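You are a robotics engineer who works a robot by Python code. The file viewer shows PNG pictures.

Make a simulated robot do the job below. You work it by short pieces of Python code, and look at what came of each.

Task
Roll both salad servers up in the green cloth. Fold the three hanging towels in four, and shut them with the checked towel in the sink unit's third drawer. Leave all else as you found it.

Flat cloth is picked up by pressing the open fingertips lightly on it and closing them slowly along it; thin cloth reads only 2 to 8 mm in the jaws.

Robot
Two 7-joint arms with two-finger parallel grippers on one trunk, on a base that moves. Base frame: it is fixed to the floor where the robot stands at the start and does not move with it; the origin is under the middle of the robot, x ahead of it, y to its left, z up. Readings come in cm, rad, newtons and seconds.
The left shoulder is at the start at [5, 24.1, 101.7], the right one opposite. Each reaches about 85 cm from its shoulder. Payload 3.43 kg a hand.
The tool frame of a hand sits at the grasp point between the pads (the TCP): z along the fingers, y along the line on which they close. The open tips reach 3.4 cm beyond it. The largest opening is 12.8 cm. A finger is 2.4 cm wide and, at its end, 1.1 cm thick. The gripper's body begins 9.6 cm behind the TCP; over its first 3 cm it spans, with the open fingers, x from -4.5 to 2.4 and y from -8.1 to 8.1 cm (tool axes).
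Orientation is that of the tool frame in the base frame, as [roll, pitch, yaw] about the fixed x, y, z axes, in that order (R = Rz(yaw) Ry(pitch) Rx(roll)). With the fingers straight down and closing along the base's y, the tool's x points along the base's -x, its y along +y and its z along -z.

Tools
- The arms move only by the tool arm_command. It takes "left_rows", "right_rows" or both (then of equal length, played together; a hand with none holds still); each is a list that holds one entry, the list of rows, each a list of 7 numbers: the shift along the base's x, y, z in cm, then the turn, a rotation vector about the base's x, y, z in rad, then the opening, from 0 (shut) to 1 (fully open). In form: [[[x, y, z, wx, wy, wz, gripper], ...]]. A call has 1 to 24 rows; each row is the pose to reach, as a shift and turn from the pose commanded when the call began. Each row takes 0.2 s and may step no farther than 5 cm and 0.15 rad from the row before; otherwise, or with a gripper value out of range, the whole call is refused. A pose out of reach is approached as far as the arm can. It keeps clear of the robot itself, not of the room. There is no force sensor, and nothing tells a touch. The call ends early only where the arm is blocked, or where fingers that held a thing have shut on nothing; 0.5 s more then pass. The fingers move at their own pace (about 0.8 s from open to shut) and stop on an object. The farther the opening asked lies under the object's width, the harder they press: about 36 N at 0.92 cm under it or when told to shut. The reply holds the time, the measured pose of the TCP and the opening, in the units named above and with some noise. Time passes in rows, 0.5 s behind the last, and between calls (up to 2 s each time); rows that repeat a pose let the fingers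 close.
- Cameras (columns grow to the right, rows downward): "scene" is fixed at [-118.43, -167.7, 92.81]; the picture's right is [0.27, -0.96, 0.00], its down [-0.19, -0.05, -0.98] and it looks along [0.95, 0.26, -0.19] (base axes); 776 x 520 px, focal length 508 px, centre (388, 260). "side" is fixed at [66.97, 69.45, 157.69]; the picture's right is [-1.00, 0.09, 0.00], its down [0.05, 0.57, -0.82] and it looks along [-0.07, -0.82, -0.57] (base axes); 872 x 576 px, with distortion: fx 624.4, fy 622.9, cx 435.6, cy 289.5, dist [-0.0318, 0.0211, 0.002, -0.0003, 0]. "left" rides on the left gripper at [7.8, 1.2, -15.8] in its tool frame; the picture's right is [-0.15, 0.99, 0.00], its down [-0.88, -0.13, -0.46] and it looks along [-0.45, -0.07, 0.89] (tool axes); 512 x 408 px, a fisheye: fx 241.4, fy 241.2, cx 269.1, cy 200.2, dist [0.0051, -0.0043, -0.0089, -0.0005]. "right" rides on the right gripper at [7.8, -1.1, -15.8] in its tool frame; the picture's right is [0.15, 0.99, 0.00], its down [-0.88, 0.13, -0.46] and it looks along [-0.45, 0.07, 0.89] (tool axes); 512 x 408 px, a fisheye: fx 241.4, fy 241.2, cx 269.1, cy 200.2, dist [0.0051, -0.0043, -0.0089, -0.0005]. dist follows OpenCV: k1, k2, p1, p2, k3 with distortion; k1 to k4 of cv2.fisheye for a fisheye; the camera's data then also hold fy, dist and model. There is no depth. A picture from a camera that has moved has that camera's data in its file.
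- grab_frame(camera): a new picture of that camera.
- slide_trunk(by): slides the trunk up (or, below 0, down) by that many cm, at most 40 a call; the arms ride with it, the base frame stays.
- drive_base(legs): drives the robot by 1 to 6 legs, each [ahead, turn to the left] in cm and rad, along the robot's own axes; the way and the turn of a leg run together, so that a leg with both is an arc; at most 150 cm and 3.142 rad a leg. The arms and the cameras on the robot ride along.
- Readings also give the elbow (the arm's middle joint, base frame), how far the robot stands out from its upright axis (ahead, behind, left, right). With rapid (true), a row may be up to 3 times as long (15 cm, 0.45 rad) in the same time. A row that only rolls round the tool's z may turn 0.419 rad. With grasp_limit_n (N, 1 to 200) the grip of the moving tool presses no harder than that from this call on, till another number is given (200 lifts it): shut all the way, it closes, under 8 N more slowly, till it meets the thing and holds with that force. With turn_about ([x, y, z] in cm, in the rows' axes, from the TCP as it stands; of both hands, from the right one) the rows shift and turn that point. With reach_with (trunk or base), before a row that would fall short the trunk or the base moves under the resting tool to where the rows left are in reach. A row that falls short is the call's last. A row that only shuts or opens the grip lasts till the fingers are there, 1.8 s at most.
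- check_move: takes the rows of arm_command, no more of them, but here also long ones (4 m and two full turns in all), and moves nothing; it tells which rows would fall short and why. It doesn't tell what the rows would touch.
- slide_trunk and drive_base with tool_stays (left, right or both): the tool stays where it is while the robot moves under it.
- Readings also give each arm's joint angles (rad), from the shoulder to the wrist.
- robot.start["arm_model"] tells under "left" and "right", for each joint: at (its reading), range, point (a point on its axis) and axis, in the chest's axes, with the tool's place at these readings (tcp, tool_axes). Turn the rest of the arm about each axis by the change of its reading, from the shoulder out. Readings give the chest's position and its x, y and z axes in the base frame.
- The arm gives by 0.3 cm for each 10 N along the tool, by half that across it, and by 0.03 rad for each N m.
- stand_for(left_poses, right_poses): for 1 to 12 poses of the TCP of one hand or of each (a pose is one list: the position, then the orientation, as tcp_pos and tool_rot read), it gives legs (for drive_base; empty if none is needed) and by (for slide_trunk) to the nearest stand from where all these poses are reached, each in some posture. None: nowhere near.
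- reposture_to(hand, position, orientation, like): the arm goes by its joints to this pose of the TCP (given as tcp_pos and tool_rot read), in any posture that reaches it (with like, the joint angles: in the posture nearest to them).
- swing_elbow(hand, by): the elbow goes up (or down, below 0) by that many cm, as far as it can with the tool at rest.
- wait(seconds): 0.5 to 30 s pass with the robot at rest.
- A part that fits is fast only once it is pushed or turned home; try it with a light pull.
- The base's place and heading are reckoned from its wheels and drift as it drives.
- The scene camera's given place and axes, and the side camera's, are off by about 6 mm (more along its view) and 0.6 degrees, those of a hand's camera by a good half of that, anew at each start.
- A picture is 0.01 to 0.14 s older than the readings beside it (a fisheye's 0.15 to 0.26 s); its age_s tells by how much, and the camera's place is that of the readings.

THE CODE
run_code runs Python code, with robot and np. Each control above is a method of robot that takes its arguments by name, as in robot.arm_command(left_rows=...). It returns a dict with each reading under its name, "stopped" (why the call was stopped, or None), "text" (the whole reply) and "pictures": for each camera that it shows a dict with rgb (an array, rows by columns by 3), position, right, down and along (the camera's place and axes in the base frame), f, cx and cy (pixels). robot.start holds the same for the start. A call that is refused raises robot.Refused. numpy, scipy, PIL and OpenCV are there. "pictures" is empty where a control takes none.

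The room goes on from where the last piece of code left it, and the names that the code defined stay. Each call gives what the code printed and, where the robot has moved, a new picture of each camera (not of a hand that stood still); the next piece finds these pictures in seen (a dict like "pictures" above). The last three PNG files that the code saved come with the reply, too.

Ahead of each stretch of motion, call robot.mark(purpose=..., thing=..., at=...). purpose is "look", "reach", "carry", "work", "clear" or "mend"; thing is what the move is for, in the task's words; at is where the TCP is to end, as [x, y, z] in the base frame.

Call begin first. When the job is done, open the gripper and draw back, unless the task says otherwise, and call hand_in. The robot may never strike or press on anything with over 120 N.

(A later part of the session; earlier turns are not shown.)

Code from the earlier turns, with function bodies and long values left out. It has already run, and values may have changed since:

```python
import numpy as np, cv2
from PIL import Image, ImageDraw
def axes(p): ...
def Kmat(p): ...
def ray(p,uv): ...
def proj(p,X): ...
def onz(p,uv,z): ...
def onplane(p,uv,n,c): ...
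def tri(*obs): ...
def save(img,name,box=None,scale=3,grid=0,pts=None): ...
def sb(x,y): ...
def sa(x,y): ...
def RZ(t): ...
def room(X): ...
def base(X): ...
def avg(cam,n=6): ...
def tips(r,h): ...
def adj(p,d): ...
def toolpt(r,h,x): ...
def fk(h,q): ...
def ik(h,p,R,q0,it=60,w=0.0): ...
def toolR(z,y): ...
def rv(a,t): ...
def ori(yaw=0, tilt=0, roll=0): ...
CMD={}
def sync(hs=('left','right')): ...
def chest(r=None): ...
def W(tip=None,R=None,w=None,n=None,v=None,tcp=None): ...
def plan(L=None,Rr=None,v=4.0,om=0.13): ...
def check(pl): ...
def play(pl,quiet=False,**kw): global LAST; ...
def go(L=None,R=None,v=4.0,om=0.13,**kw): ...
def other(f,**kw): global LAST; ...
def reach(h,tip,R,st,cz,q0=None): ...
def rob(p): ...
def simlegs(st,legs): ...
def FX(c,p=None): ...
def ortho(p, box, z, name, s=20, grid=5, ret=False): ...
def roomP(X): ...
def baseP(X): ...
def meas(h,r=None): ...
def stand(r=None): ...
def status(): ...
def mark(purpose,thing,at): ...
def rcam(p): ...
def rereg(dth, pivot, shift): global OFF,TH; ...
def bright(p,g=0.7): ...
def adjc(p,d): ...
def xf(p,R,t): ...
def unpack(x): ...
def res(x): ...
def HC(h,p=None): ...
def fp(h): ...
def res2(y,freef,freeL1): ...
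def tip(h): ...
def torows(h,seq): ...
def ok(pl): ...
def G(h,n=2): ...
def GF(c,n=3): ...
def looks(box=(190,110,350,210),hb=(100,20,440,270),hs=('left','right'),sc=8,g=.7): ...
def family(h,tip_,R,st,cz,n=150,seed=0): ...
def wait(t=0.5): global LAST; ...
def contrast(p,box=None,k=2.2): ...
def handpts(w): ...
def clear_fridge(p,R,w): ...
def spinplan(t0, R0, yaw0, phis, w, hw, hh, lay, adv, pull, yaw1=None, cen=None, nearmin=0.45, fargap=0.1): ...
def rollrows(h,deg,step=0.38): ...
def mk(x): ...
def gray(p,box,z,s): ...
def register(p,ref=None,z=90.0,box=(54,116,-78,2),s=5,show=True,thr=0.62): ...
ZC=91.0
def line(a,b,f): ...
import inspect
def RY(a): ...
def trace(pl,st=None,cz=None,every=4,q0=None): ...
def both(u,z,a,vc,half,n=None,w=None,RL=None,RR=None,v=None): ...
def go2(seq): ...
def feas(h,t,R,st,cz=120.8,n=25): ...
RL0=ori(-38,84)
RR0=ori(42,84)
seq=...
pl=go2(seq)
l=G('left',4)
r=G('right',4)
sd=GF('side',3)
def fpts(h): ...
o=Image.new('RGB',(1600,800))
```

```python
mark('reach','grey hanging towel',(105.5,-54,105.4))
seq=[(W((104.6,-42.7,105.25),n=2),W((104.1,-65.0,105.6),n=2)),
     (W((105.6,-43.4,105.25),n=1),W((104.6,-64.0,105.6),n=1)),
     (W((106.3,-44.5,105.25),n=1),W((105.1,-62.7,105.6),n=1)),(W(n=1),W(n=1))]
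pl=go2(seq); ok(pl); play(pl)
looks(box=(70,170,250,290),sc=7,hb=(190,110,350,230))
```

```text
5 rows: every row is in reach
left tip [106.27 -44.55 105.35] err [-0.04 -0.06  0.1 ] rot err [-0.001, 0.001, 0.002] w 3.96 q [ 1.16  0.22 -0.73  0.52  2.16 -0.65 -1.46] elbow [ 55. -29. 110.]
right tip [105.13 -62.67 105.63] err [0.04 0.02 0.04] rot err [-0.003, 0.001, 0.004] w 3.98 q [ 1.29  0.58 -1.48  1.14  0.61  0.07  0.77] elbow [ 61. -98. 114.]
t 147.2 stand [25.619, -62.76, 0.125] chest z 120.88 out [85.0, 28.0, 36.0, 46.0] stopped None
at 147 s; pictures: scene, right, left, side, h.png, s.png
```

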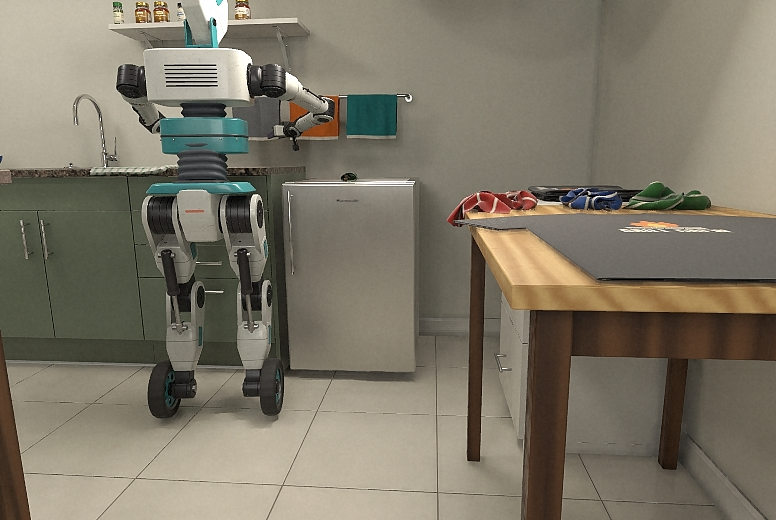

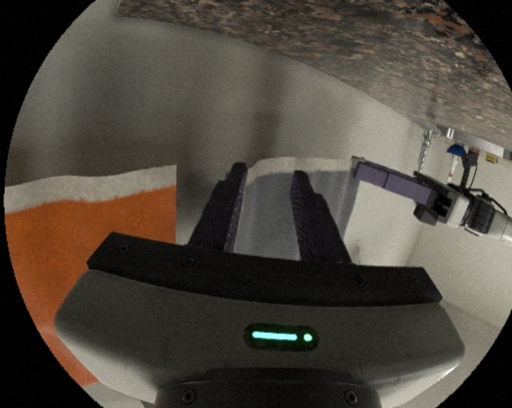

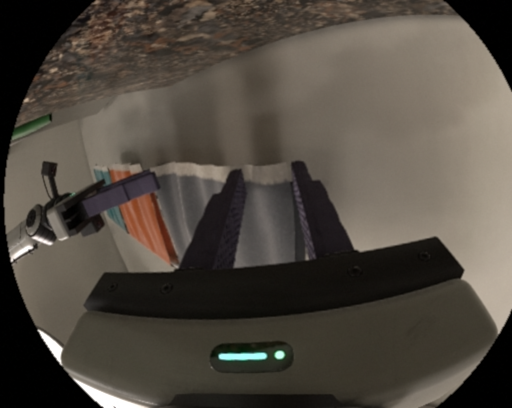

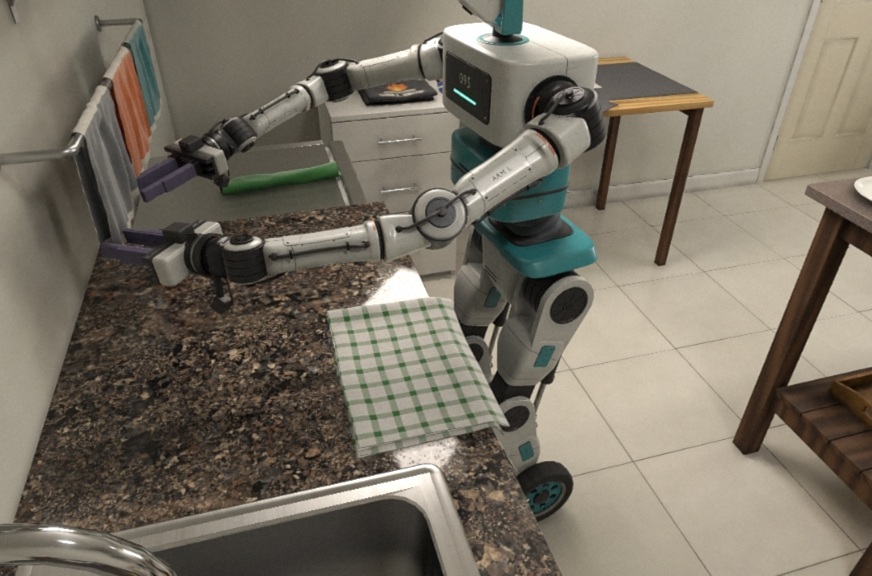

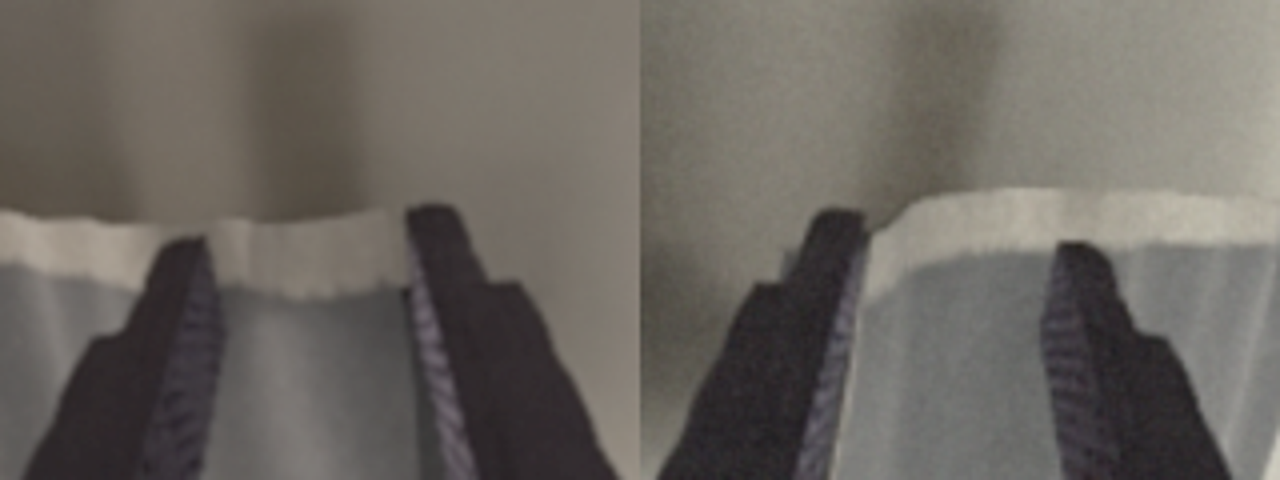

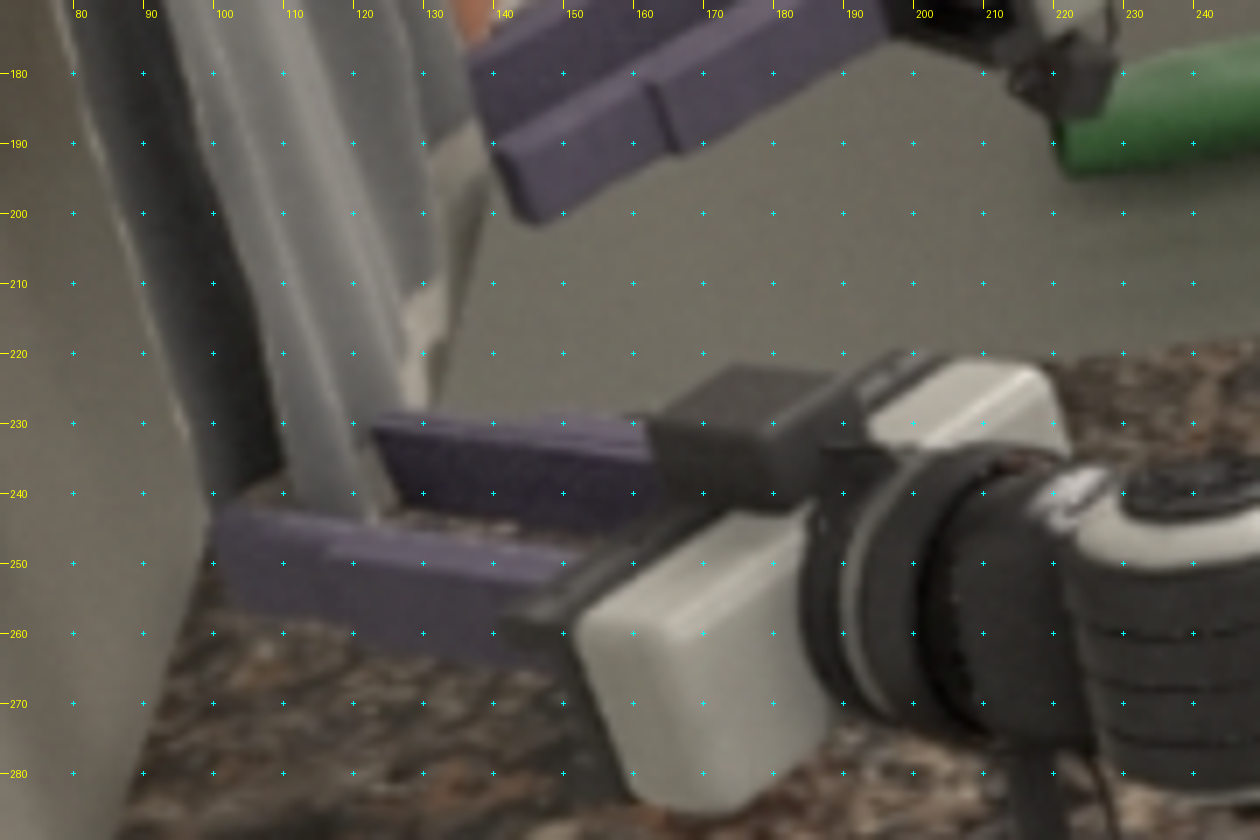

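```python
seq=[(W((106.5,-44.7,105.25),w=0,n=5),W((105.3,-62.5,105.6),w=0,n=5)),(W(n=2),W(n=2))]
pl=go2(seq); play(pl)
looks(box=(70,170,250,290),sc=7,hb=(190,110,350,230))
```

```text
left tip [106.47 -44.69 105.3 ] err [-0.03  0.01  0.05] rot err [0.001, 0.002, -0.0] w 0.19 q [ 1.18  0.21 -0.72  0.5   2.17 -0.66 -1.48] elbow [ 55. -29. 110.]
right tip [105.3  -62.51 105.55] err [ 0.   -0.02 -0.04] rot err [-0.003, 0.001, 0.002] w 0.19 q [ 1.29  0.57 -1.48  1.13  0.61  0.07  0.77] elbow [ 61. -98. 114.]
t 150.2 stand [25.619, -62.76, 0.125] chest z 120.88 out [84.0, 28.0, 36.0, 46.0] stopped None
at 151 s; pictures: scene, right, left, side, h.png, s.png
```

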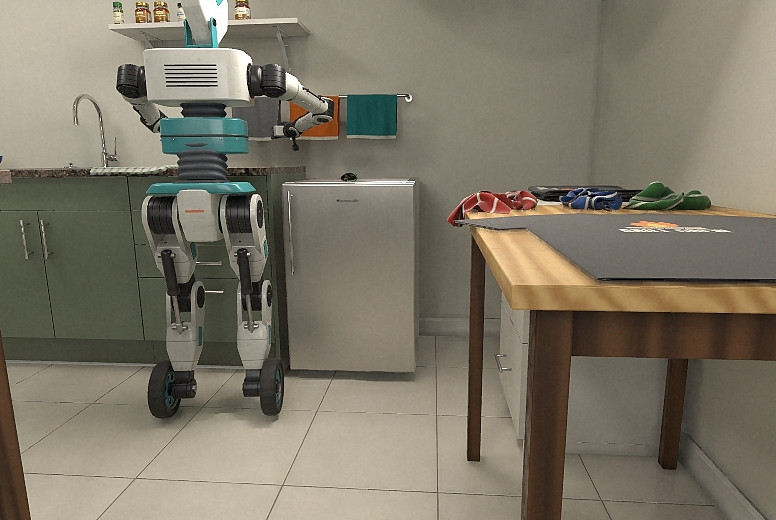

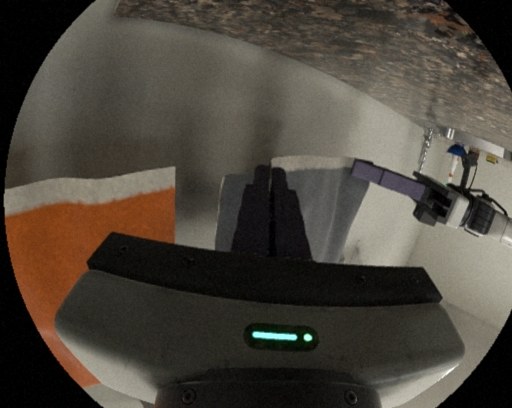

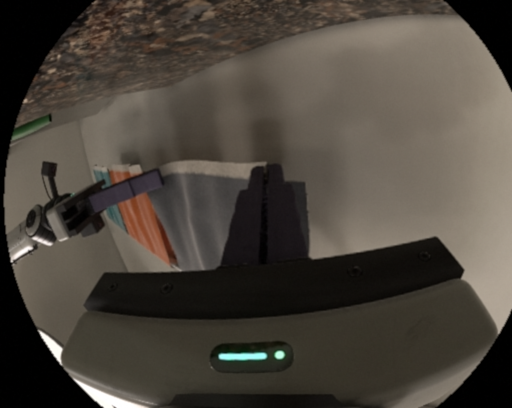

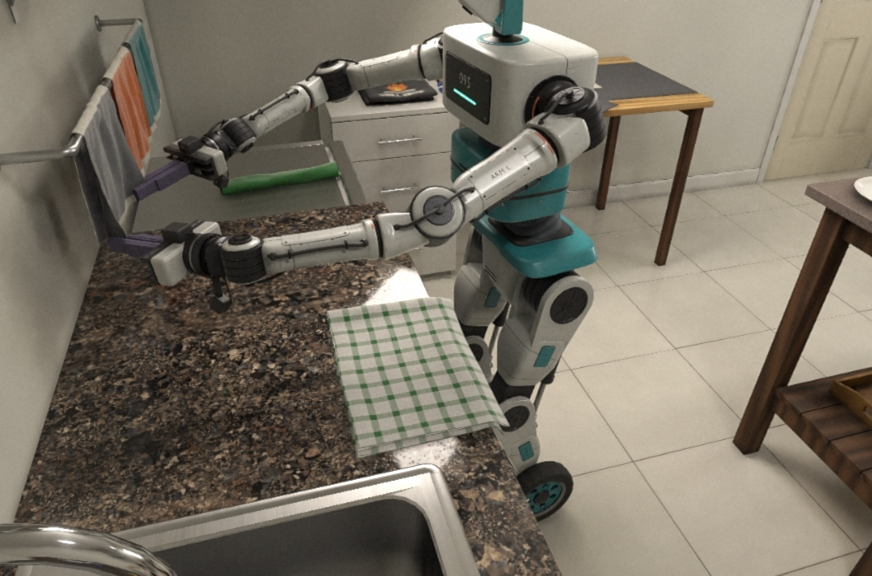

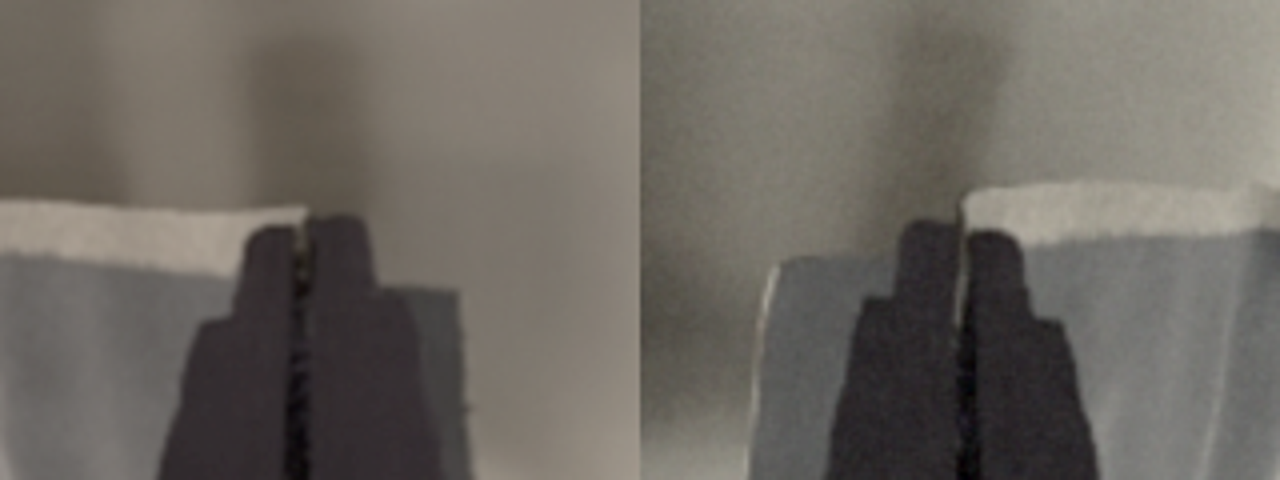

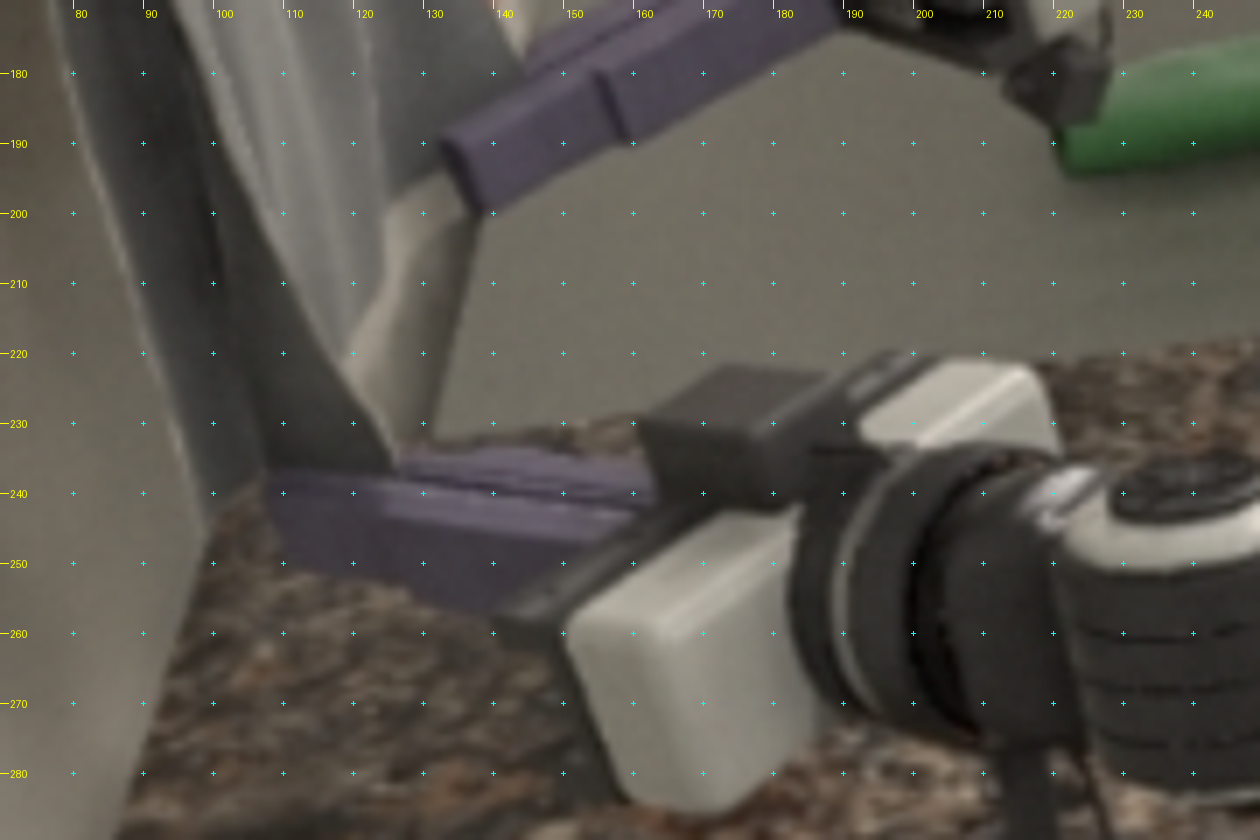

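```python
mark('carry','grey hanging towel',(77,-55,149))
HF=9.0
seq=[both(99,107,10,-53.7,HF,v=3),both(92,115,22,-53.8,HF,v=3.5),both(85,133,35,-53.9,HF,v=3.5),both(77,149,35,-54,HF,v=3),(W(n=2),W(n=2))]
pl=go2(seq); ok(pl); play(pl)
```

```text
21 rows: every row is in reach
left tip [ 76.92 -45.02 149.05] err [-0.08 -0.02  0.05] rot err [-0.001, -0.001, -0.002] w 0.19 q [ 2.31  0.57 -1.25  1.01  2.07 -1.49  0.28] elbow [ 45. -21. 140.]
right tip [ 76.91 -62.97 148.96] err [-0.07  0.02 -0.04] rot err [0.002, 0.003, 0.004] w 0.19 q [ 2.42  0.6  -1.38  1.29  2.   -1.32  0.67] elbow [ 53. -99. 141.]
t 155.1 stand [25.619, -62.76, 0.125] chest z 120.78 out [55.0, 28.0, 46.0, 47.0] stopped None
at 155 s; pictures: scene, right, left, side
```

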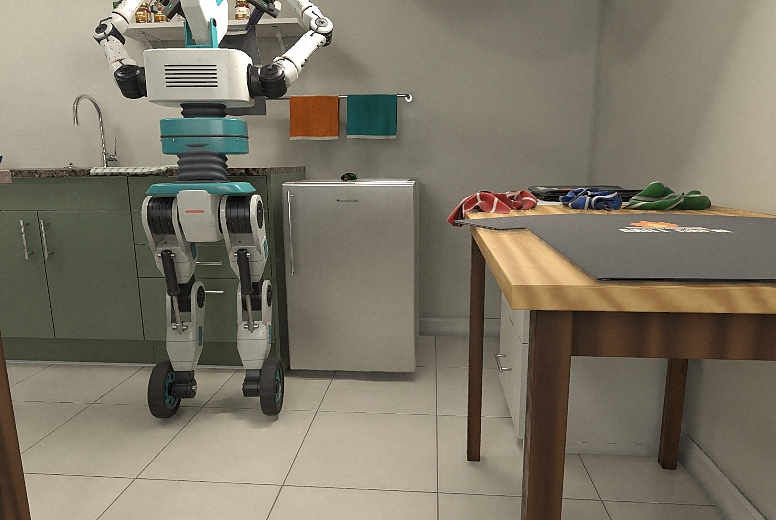

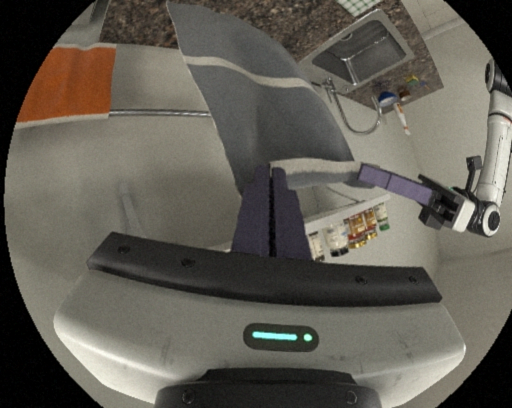

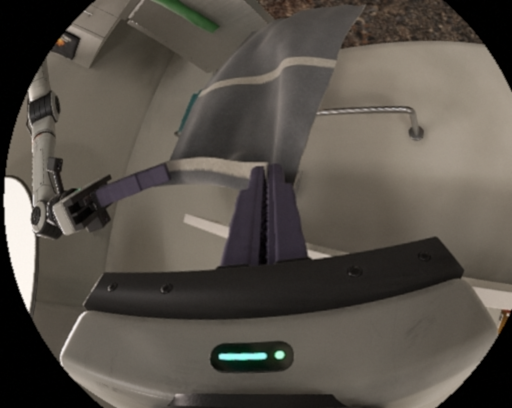

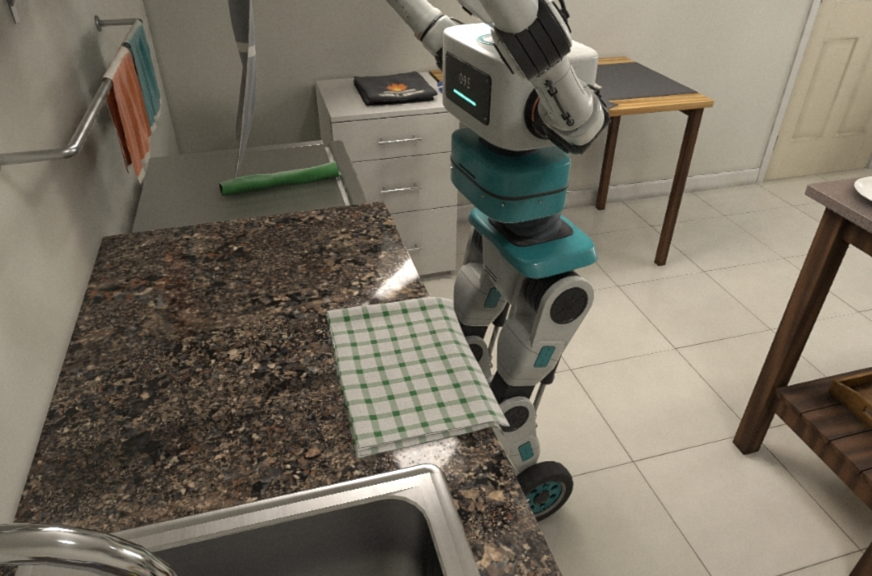

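```python
l=G('left',3); r=G('right',3); sd=GF('side',3); sc_=GF('scene',3)
save(bright(sd,.8),'a.png',(190,0,310,200),6,10)
save(bright(sc_,.8),'b.png',(200,0,320,130),8,10)
print('BL',tri((l,(365,5)),(sd,(236,178))))
print('BR',tri((r,(168,1)),(sc_,(266,114))))
print('stripe L',tri((l,(336,64)),(r,(312,88))),'stripe R',tri((l,(200,93)),(r,(186,60))))
```

```text
BL (array([ 84.91, -41.11, 115.95]), [0.18, 0.18])
BR (array([ 84.72, -66.26, 114.35]), [0.32, 0.32])
stripe L (array([ 80.99, -43.04, 133.11]), [0.57, 0.57]) stripe R (array([ 79.71, -66.9 , 134.14]), [0.05, 0.05])
at 160 s; pictures: a.png, b.png
```

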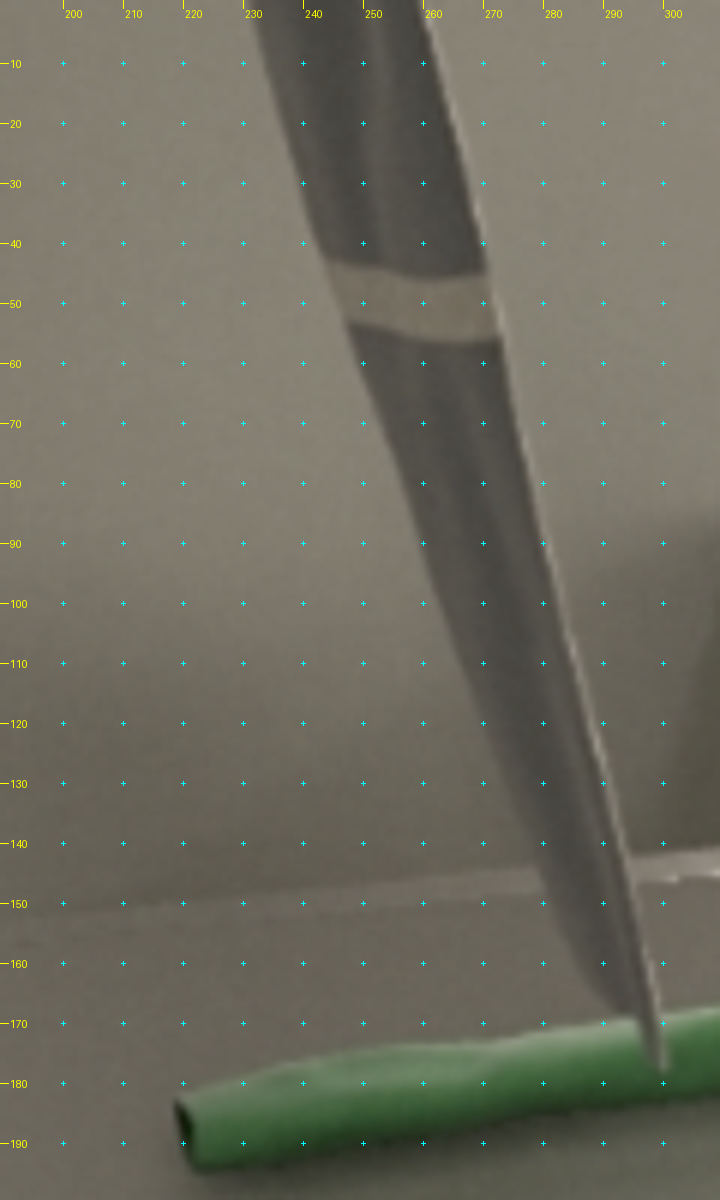

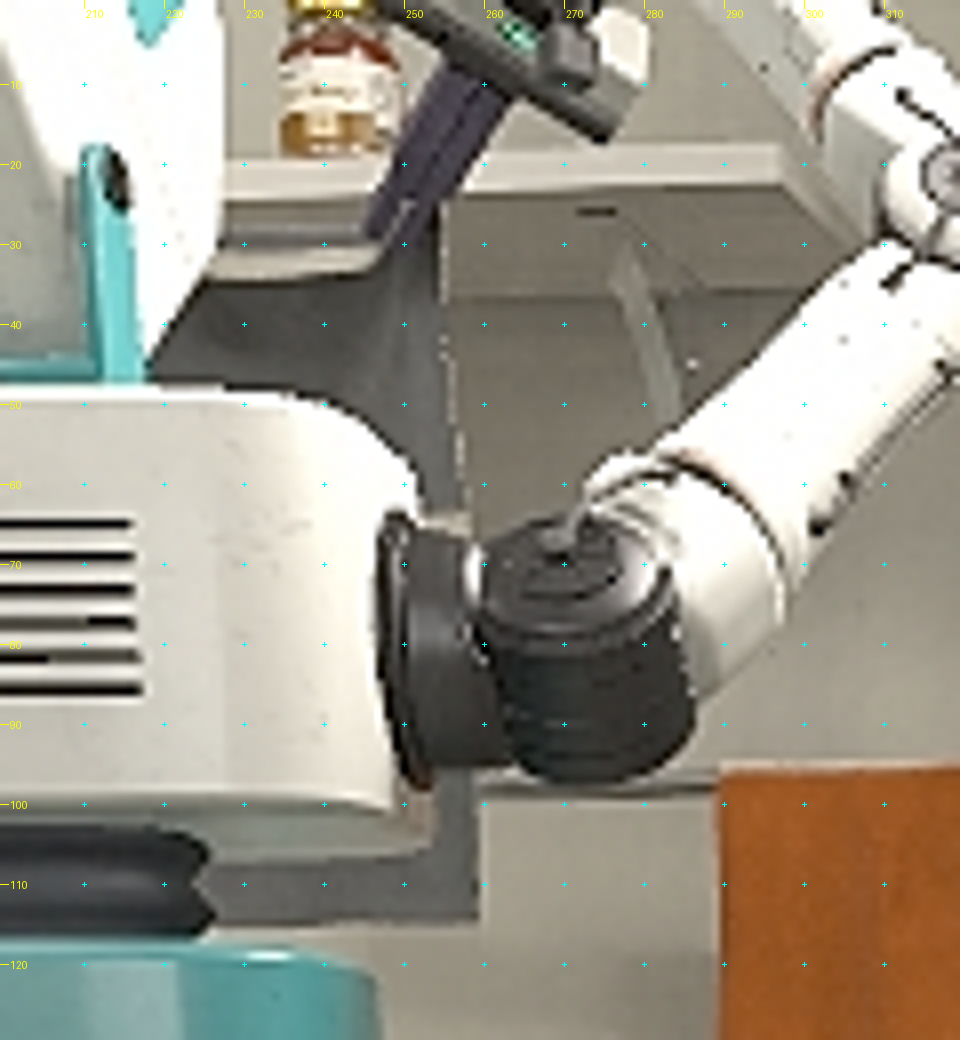

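```python
print('BL',onplane(sd,(300,178),(0,1,0),-41.5),'BR',tri((sd,(291,168)),(sc_,(259.3,114.3))),onplane(sc_,(259.3,114.3),(1,0,0),77.5))
print('stripeL',onplane(sd,(271.5,50.5),(0,1,0),-42),'stripe R',onplane(sc_,(258,65),(1,0,0),77.5))
o=Image.new('RGB',(1024,408)); o.paste(Image.fromarray(bright(l,.7)['rgb']),(0,0)); o.paste(Image.fromarray(bright(r,.7)['rgb']),(512,0)); o.resize((1536,612),Image.BICUBIC).save('c.png')
```

```text
BL [ 74.72 -41.5  114.42] BR (array([ 75.42, -65.15, 110.12]), [3.57, 3.57]) [ 77.5  -65.91 113.57]
stripeL [ 76.47 -42.   134.91] stripe R [ 77.5  -66.55 134.11]
at 160 s; pictures: c.png
```

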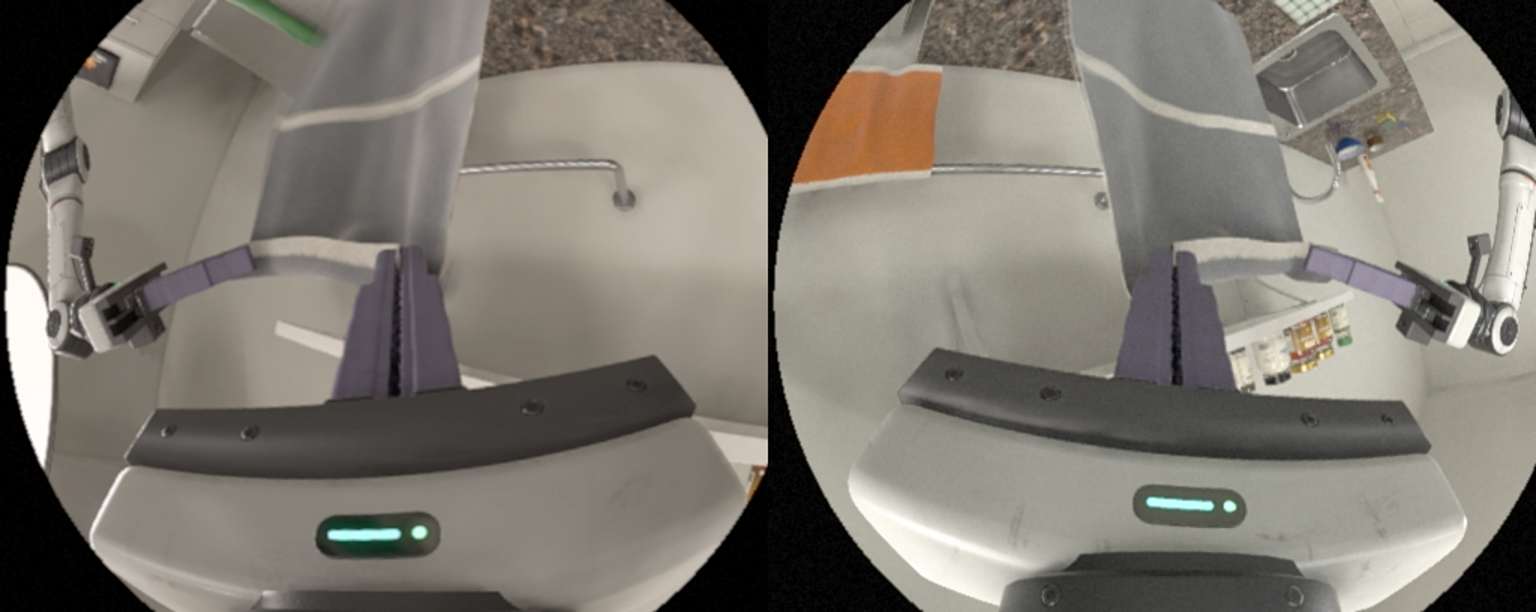

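```python
def RX(a): return rv((1,0,0),np.radians(a))
print(np.round(ori(0,0,30)[:,2],2), np.round((RX(30)@ori(0,0,0))[:,2],2))
def chk(pl):
    n=len(next(iter(pl.values()))); idx=sorted(set(np.round(np.linspace(0,n-1,min(n,24))).astype(int)))
    r_=robot.check_move(**{h+'_rows':torows(h,[pl[h][i] for i in idx]) for h in pl}); return r_['text']
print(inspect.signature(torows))
def inline(u0,v,z,lean,near,tl=5,flip=0,sp=13,w=None,n=None,vv=None):
    far='left' if near=='right' else 'right'
    o={near:W((u0+4,v,z),RX(lean)@ori(0,tl),w=w,n=n,v=vv),far:W((u0+4+sp,v,z),RX(lean)@(ori(0,-tl) if not flip else ori(flip,tl)),w=w,n=n,v=vv)}
    return o['left'],o['right']
for name,vc,vt,vf,lean in [('pile left',-63,-37,-48,45),('pile right',-49,-74,-63,-45)]:
  for near in ('left','right'):
    for tl in (6,):
        pre=[both(61,110,80,vc,9),both(61,95,88,vc,11)]
        mid=(W((64 if near=='left' else 77,vc+9,100),ori(0,0,-20)),W((77 if near=='left' else 64,vc-9,100),ori(0,0,20)))
        seq=pre+[mid,inline(60,vc,91,0,near,tl),inline(60,vc,106,0,near,tl),inline(51,vt,105,lean*0.4,near,tl),inline(51,vf,94,lean,near,tl)]
        pl=go2(seq); print(name,'near',near,'tilt',tl); check(pl)
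```

```text
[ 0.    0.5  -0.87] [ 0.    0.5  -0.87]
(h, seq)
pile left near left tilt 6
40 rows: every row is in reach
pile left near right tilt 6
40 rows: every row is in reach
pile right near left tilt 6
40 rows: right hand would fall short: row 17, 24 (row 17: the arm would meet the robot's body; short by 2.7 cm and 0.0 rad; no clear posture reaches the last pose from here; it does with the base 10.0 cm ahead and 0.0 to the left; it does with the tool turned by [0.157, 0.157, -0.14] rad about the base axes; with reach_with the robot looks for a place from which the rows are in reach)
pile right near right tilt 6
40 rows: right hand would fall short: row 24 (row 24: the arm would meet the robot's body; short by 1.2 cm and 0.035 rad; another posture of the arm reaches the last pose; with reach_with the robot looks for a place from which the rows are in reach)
at 160 s; pictures: scene, side
```

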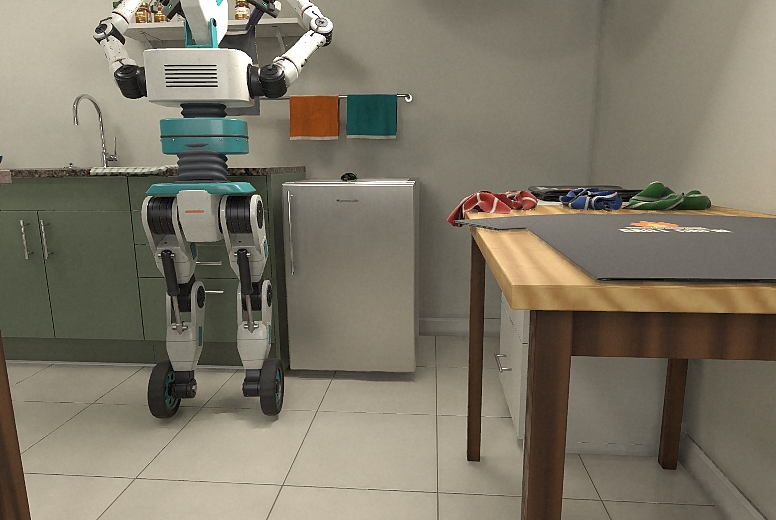

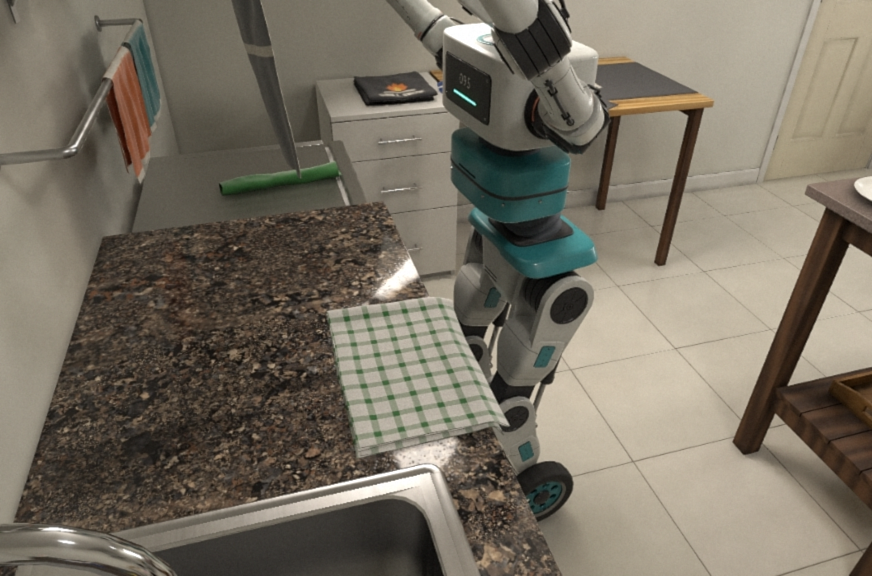

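```python
mark('work','grey hanging towel',(61,-62.3,130))
VC=-62.3
pl=go2([both(61,130,72,VC,9.1,n=10),(W(n=1),W(n=1))]); ok(pl); play(pl)
```

```text
11 rows: every row is in reach
left tip [ 60.95 -53.23 129.98] err [-0.03 -0.03 -0.01] rot err [0.0, 0.006, 0.001] w 0.19 q [ 2.18  0.78 -1.33  1.74  2.37 -1.45  0.96] elbow [ 44. -15. 135.]
right tip [ 60.96 -71.37 129.93] err [-0.04  0.03 -0.07] rot err [-0.002, -0.001, 0.004] w 0.19 q [ 2.3   1.11 -1.38  1.94  2.4  -1.44  1.09] elbow [  48. -111.  132.]
t 162.4 stand [25.619, -62.76, 0.125] chest z 120.87 out [40.0, 28.0, 51.0, 58.0] stopped None
at 163 s; pictures: scene, right, left, side
```

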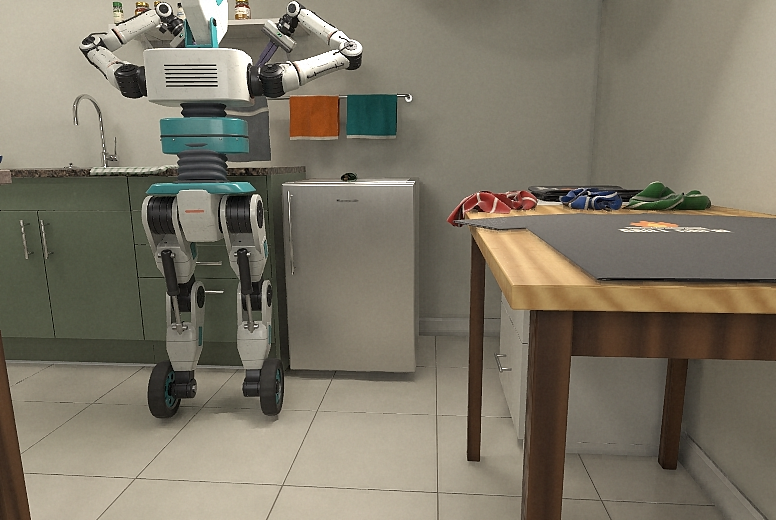

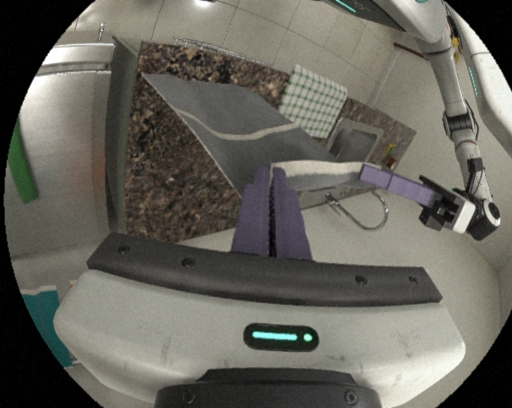

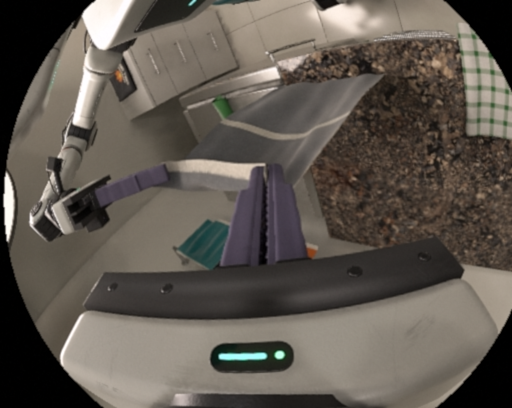

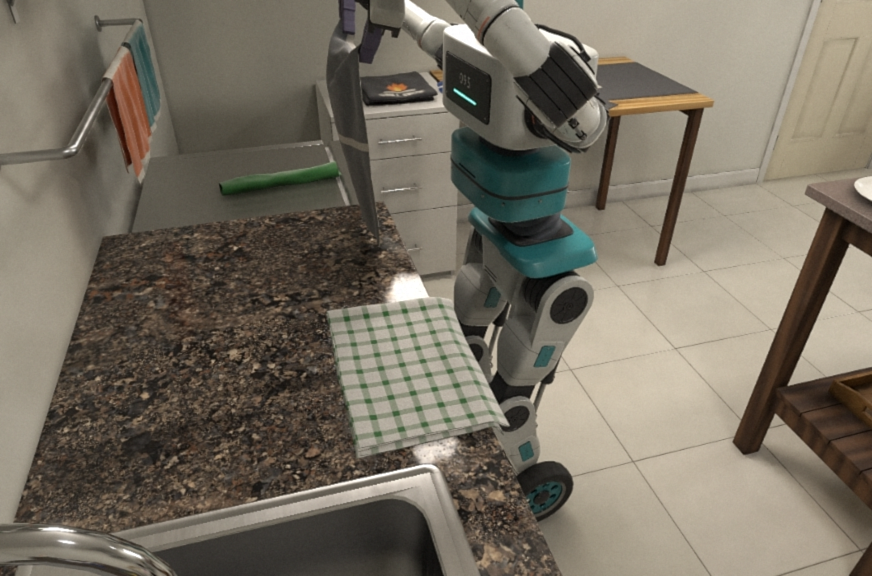

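```python
l=G('left',3); r=G('right',3); sd=GF('side',3); sc_=GF('scene',3)
save(bright(sd,.8),'a.png',(310,0,430,280),4,10)
save(bright(sc_,.8),'b.png',(220,100,320,190),8,10)
o=Image.new('RGB',(1600,800))
o.paste(Image.fromarray(bright(l,.7)['rgb']).crop((200,30,400,230)).resize((800,800),Image.BICUBIC),(0,0))
o.paste(Image.fromarray(bright(r,.7)['rgb']).crop((120,30,320,230)).resize((800,800),Image.BICUBIC),(800,0)); o.save('c.png')
```

```text
at 165 s; pictures: a.png, b.png, c.png
```

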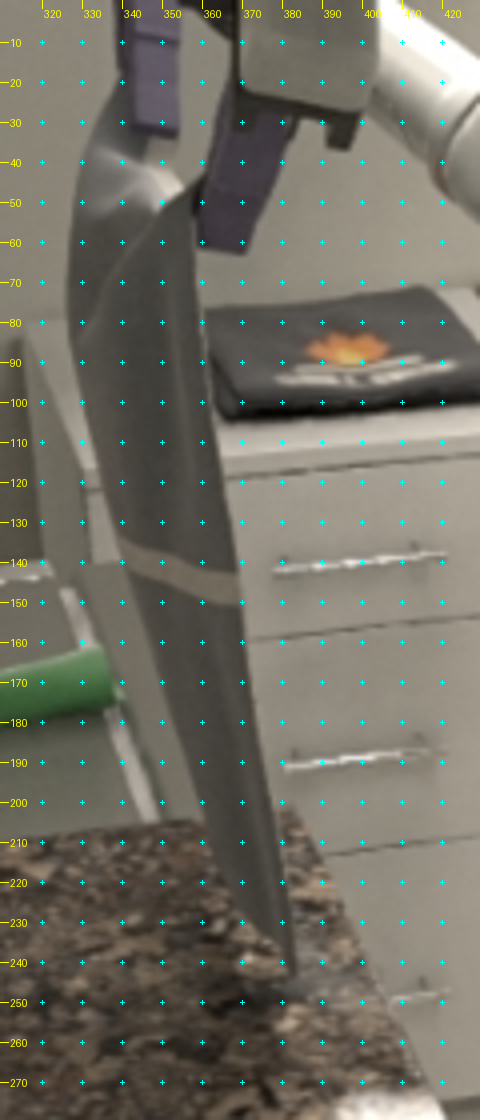

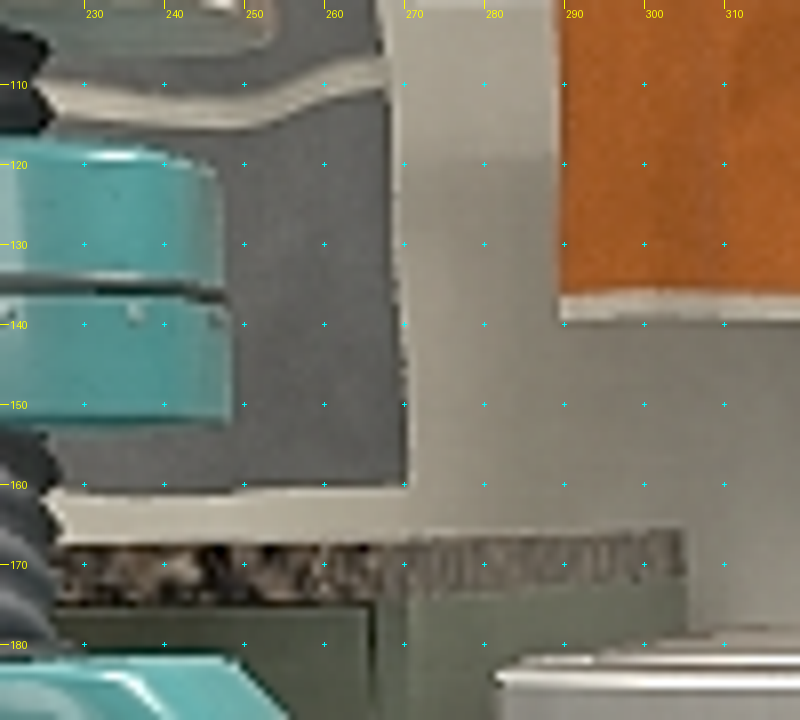

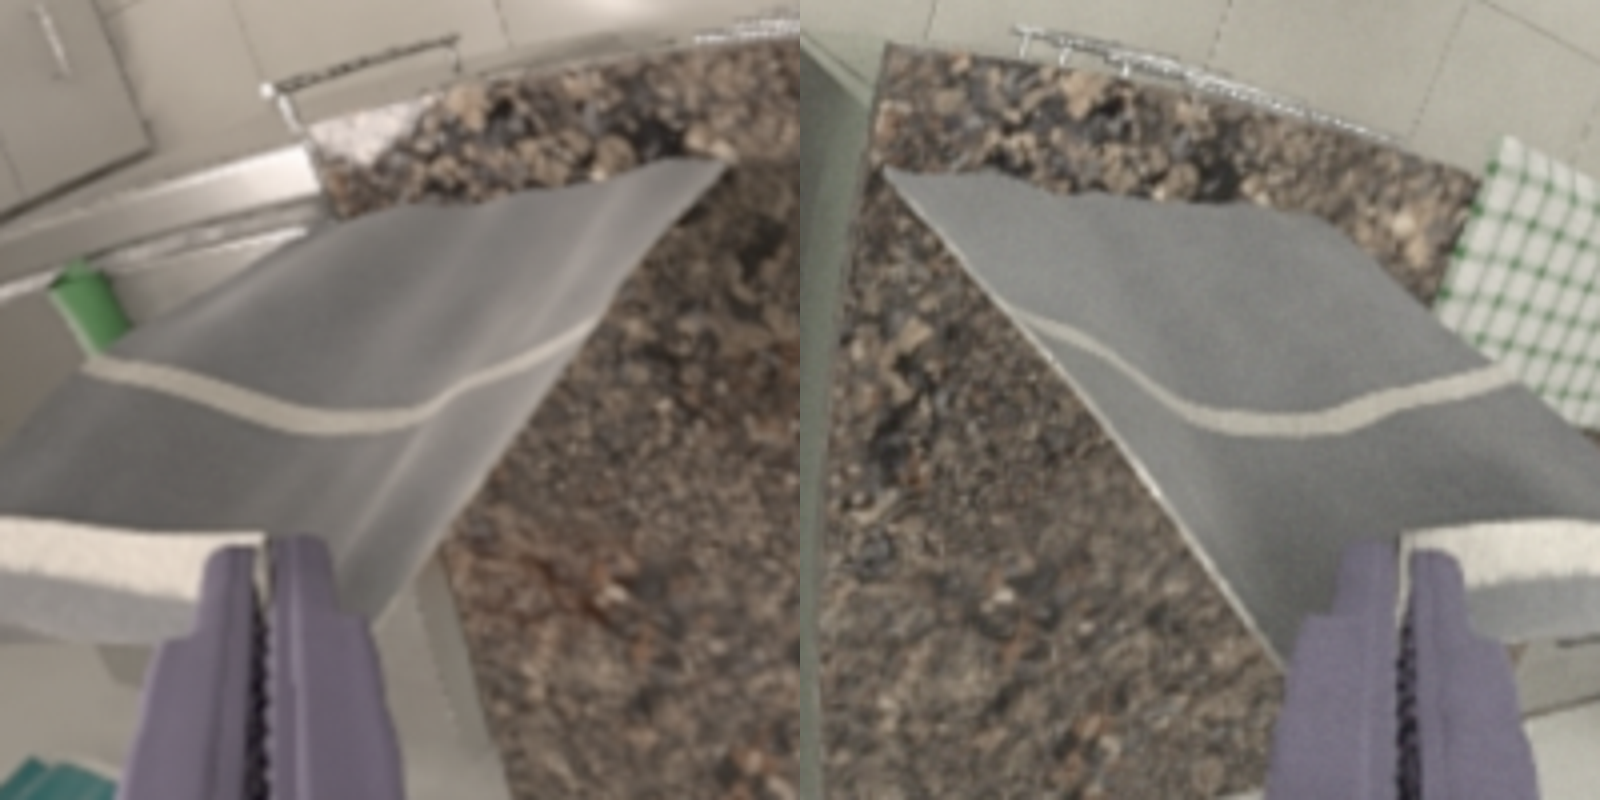

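```python
def hc(x,y,box=(200,30),s=4): return (box[0]+x/s,box[1]+y/s)
print('BL',tri((l,hc(733,162)),(r,hc(1318-800,218,(120,30)))),tri((l,hc(733,162)),(sd,(383,243))))
print('BR',tri((l,hc(333,222)),(r,hc(884-800,168,(120,30)))),tri((r,hc(884-800,168,(120,30))),(sc_,(270.5,160.4))))
print('stripe L',tri((l,hc(597,320)),(r,hc(1510-800,375,(120,30)))),'R',tri((l,hc(88,365)),(r,hc(1010-800,315,(120,30)))))
print(register(r,z=ZC,box=(56,112,-76,-4)))
```

```text
BL (array([ 59.9 , -49.8 ,  95.57]), [0.14, 0.14]) (array([ 60.01, -49.88,  94.89]), [0.17, 0.17])
BR (array([ 60.86, -74.82,  92.99]), [0.12, 0.12]) (array([ 60.65, -75.11,  93.62]), [0.14, 0.14])
stripe L (array([ 61.23, -51.15, 114.58]), [0.06, 0.06]) R (array([ 60.68, -74.91, 114.78]), [0.02, 0.02])
n 118 88 centre [ 93.98 -61.86] shift [ 0.  -0.2] rot 0.0035 scale 1.0024 dz -0.12
(np.float64(0.003476279456697142), array([ 93.98, -61.86], dtype=float32), array([ 0. , -0.2]))
at 165 s; pictures: none, as the robot has not moved
```

```python
mark('work','grey hanging towel',(65,-62.3,96))
def b2(u,z,a,dzl=0,**k):
    L_,R_=both(u,z,a,VC,9.1,**k); L_=W((u,VC+9.1,z+dzl),RY(a)@RL0,n=k.get('n'),w=k.get('w')); return L_,R_
seq=[b2(61.8,127.2,72,-0.7,n=2),b2(66,123.5,73,-0.7,n=2),b2(78,111.5,76,-0.5,n=6),b2(79,108,78,-0.3,n=2),b2(76,103.5,81,n=2),b2(66,96,86,n=5),(W(n=1),W(n=1))]
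pl=go2(seq); ok(pl); play(pl)
```

```text
20 rows: every row is in reach
left tip [ 65.96 -53.19  95.97] err [-0.04  0.02 -0.04] rot err [-0.005, 0.004, 0.002] w 0.19 q [ 1.57  0.81 -1.68  1.84  2.06 -1.01  0.67] elbow [ 47. -14. 120.]
right tip [ 66.   -71.4   95.92] err [ 0.02 -0.01 -0.08] rot err [0.002, 0.002, 0.005] w 0.19 q [ 1.62  1.23 -1.8   2.07  2.08 -0.89  0.65] elbow [  49. -113.  121.]
t 169.5 stand [25.619, -62.76, 0.125] chest z 120.69 out [50.0, 28.0, 52.0, 59.0] stopped None
at 170 s; pictures: scene, right, left, side
```

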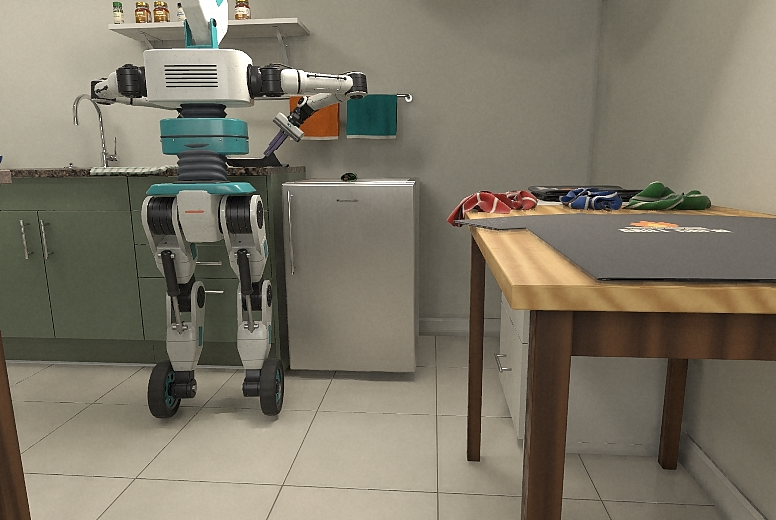

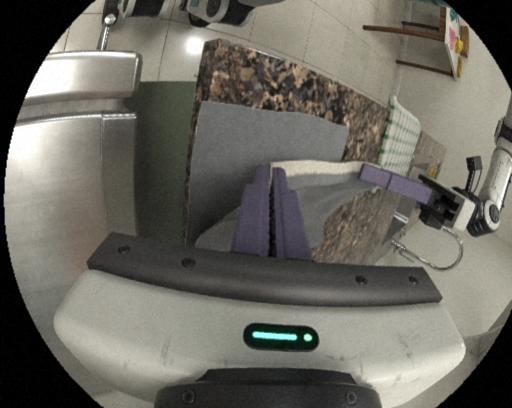

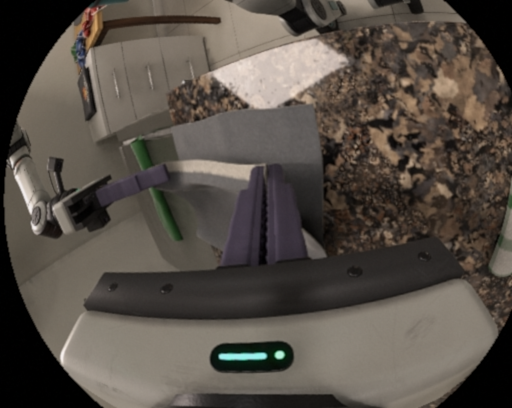

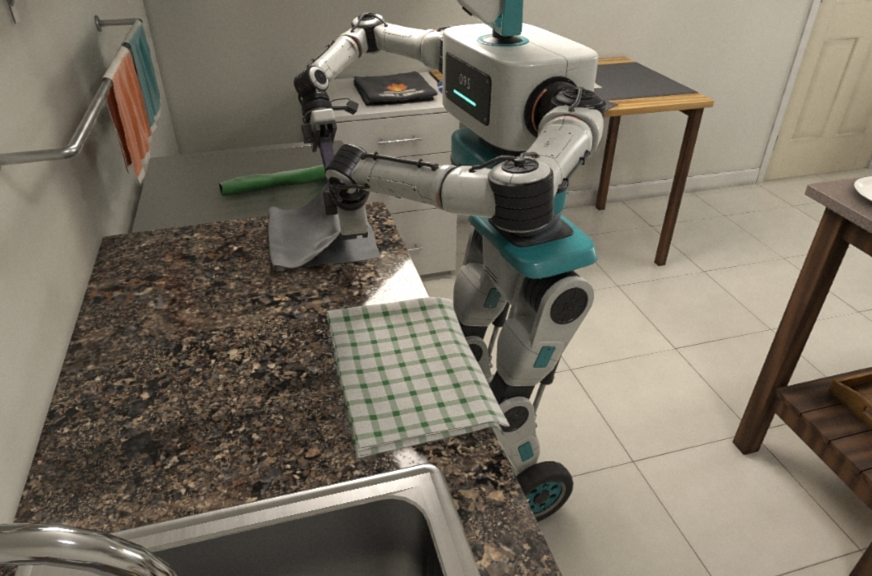

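```python
l=G('left',3); r=G('right',3); sd=GF('side',3)
ortho(l,(52,88,-80,-44),ZC+0.15,'a.png',s=20); ortho(r,(52,88,-80,-44),ZC+0.15,'b.png',s=20)
A=Image.open('a.png');B=Image.open('b.png'); o=Image.new('RGB',(1440,720)); o.paste(A,(0,0)); o.paste(B,(720,0)); o.save('a.png')
ortho(sd,(52,88,-80,-44),ZC+0.15,'b.png',s=20)
save(bright(sd,.8),'c.png',(255,180,405,285),8,10)
```

```text
at 170 s; pictures: a.png, b.png, c.png
```

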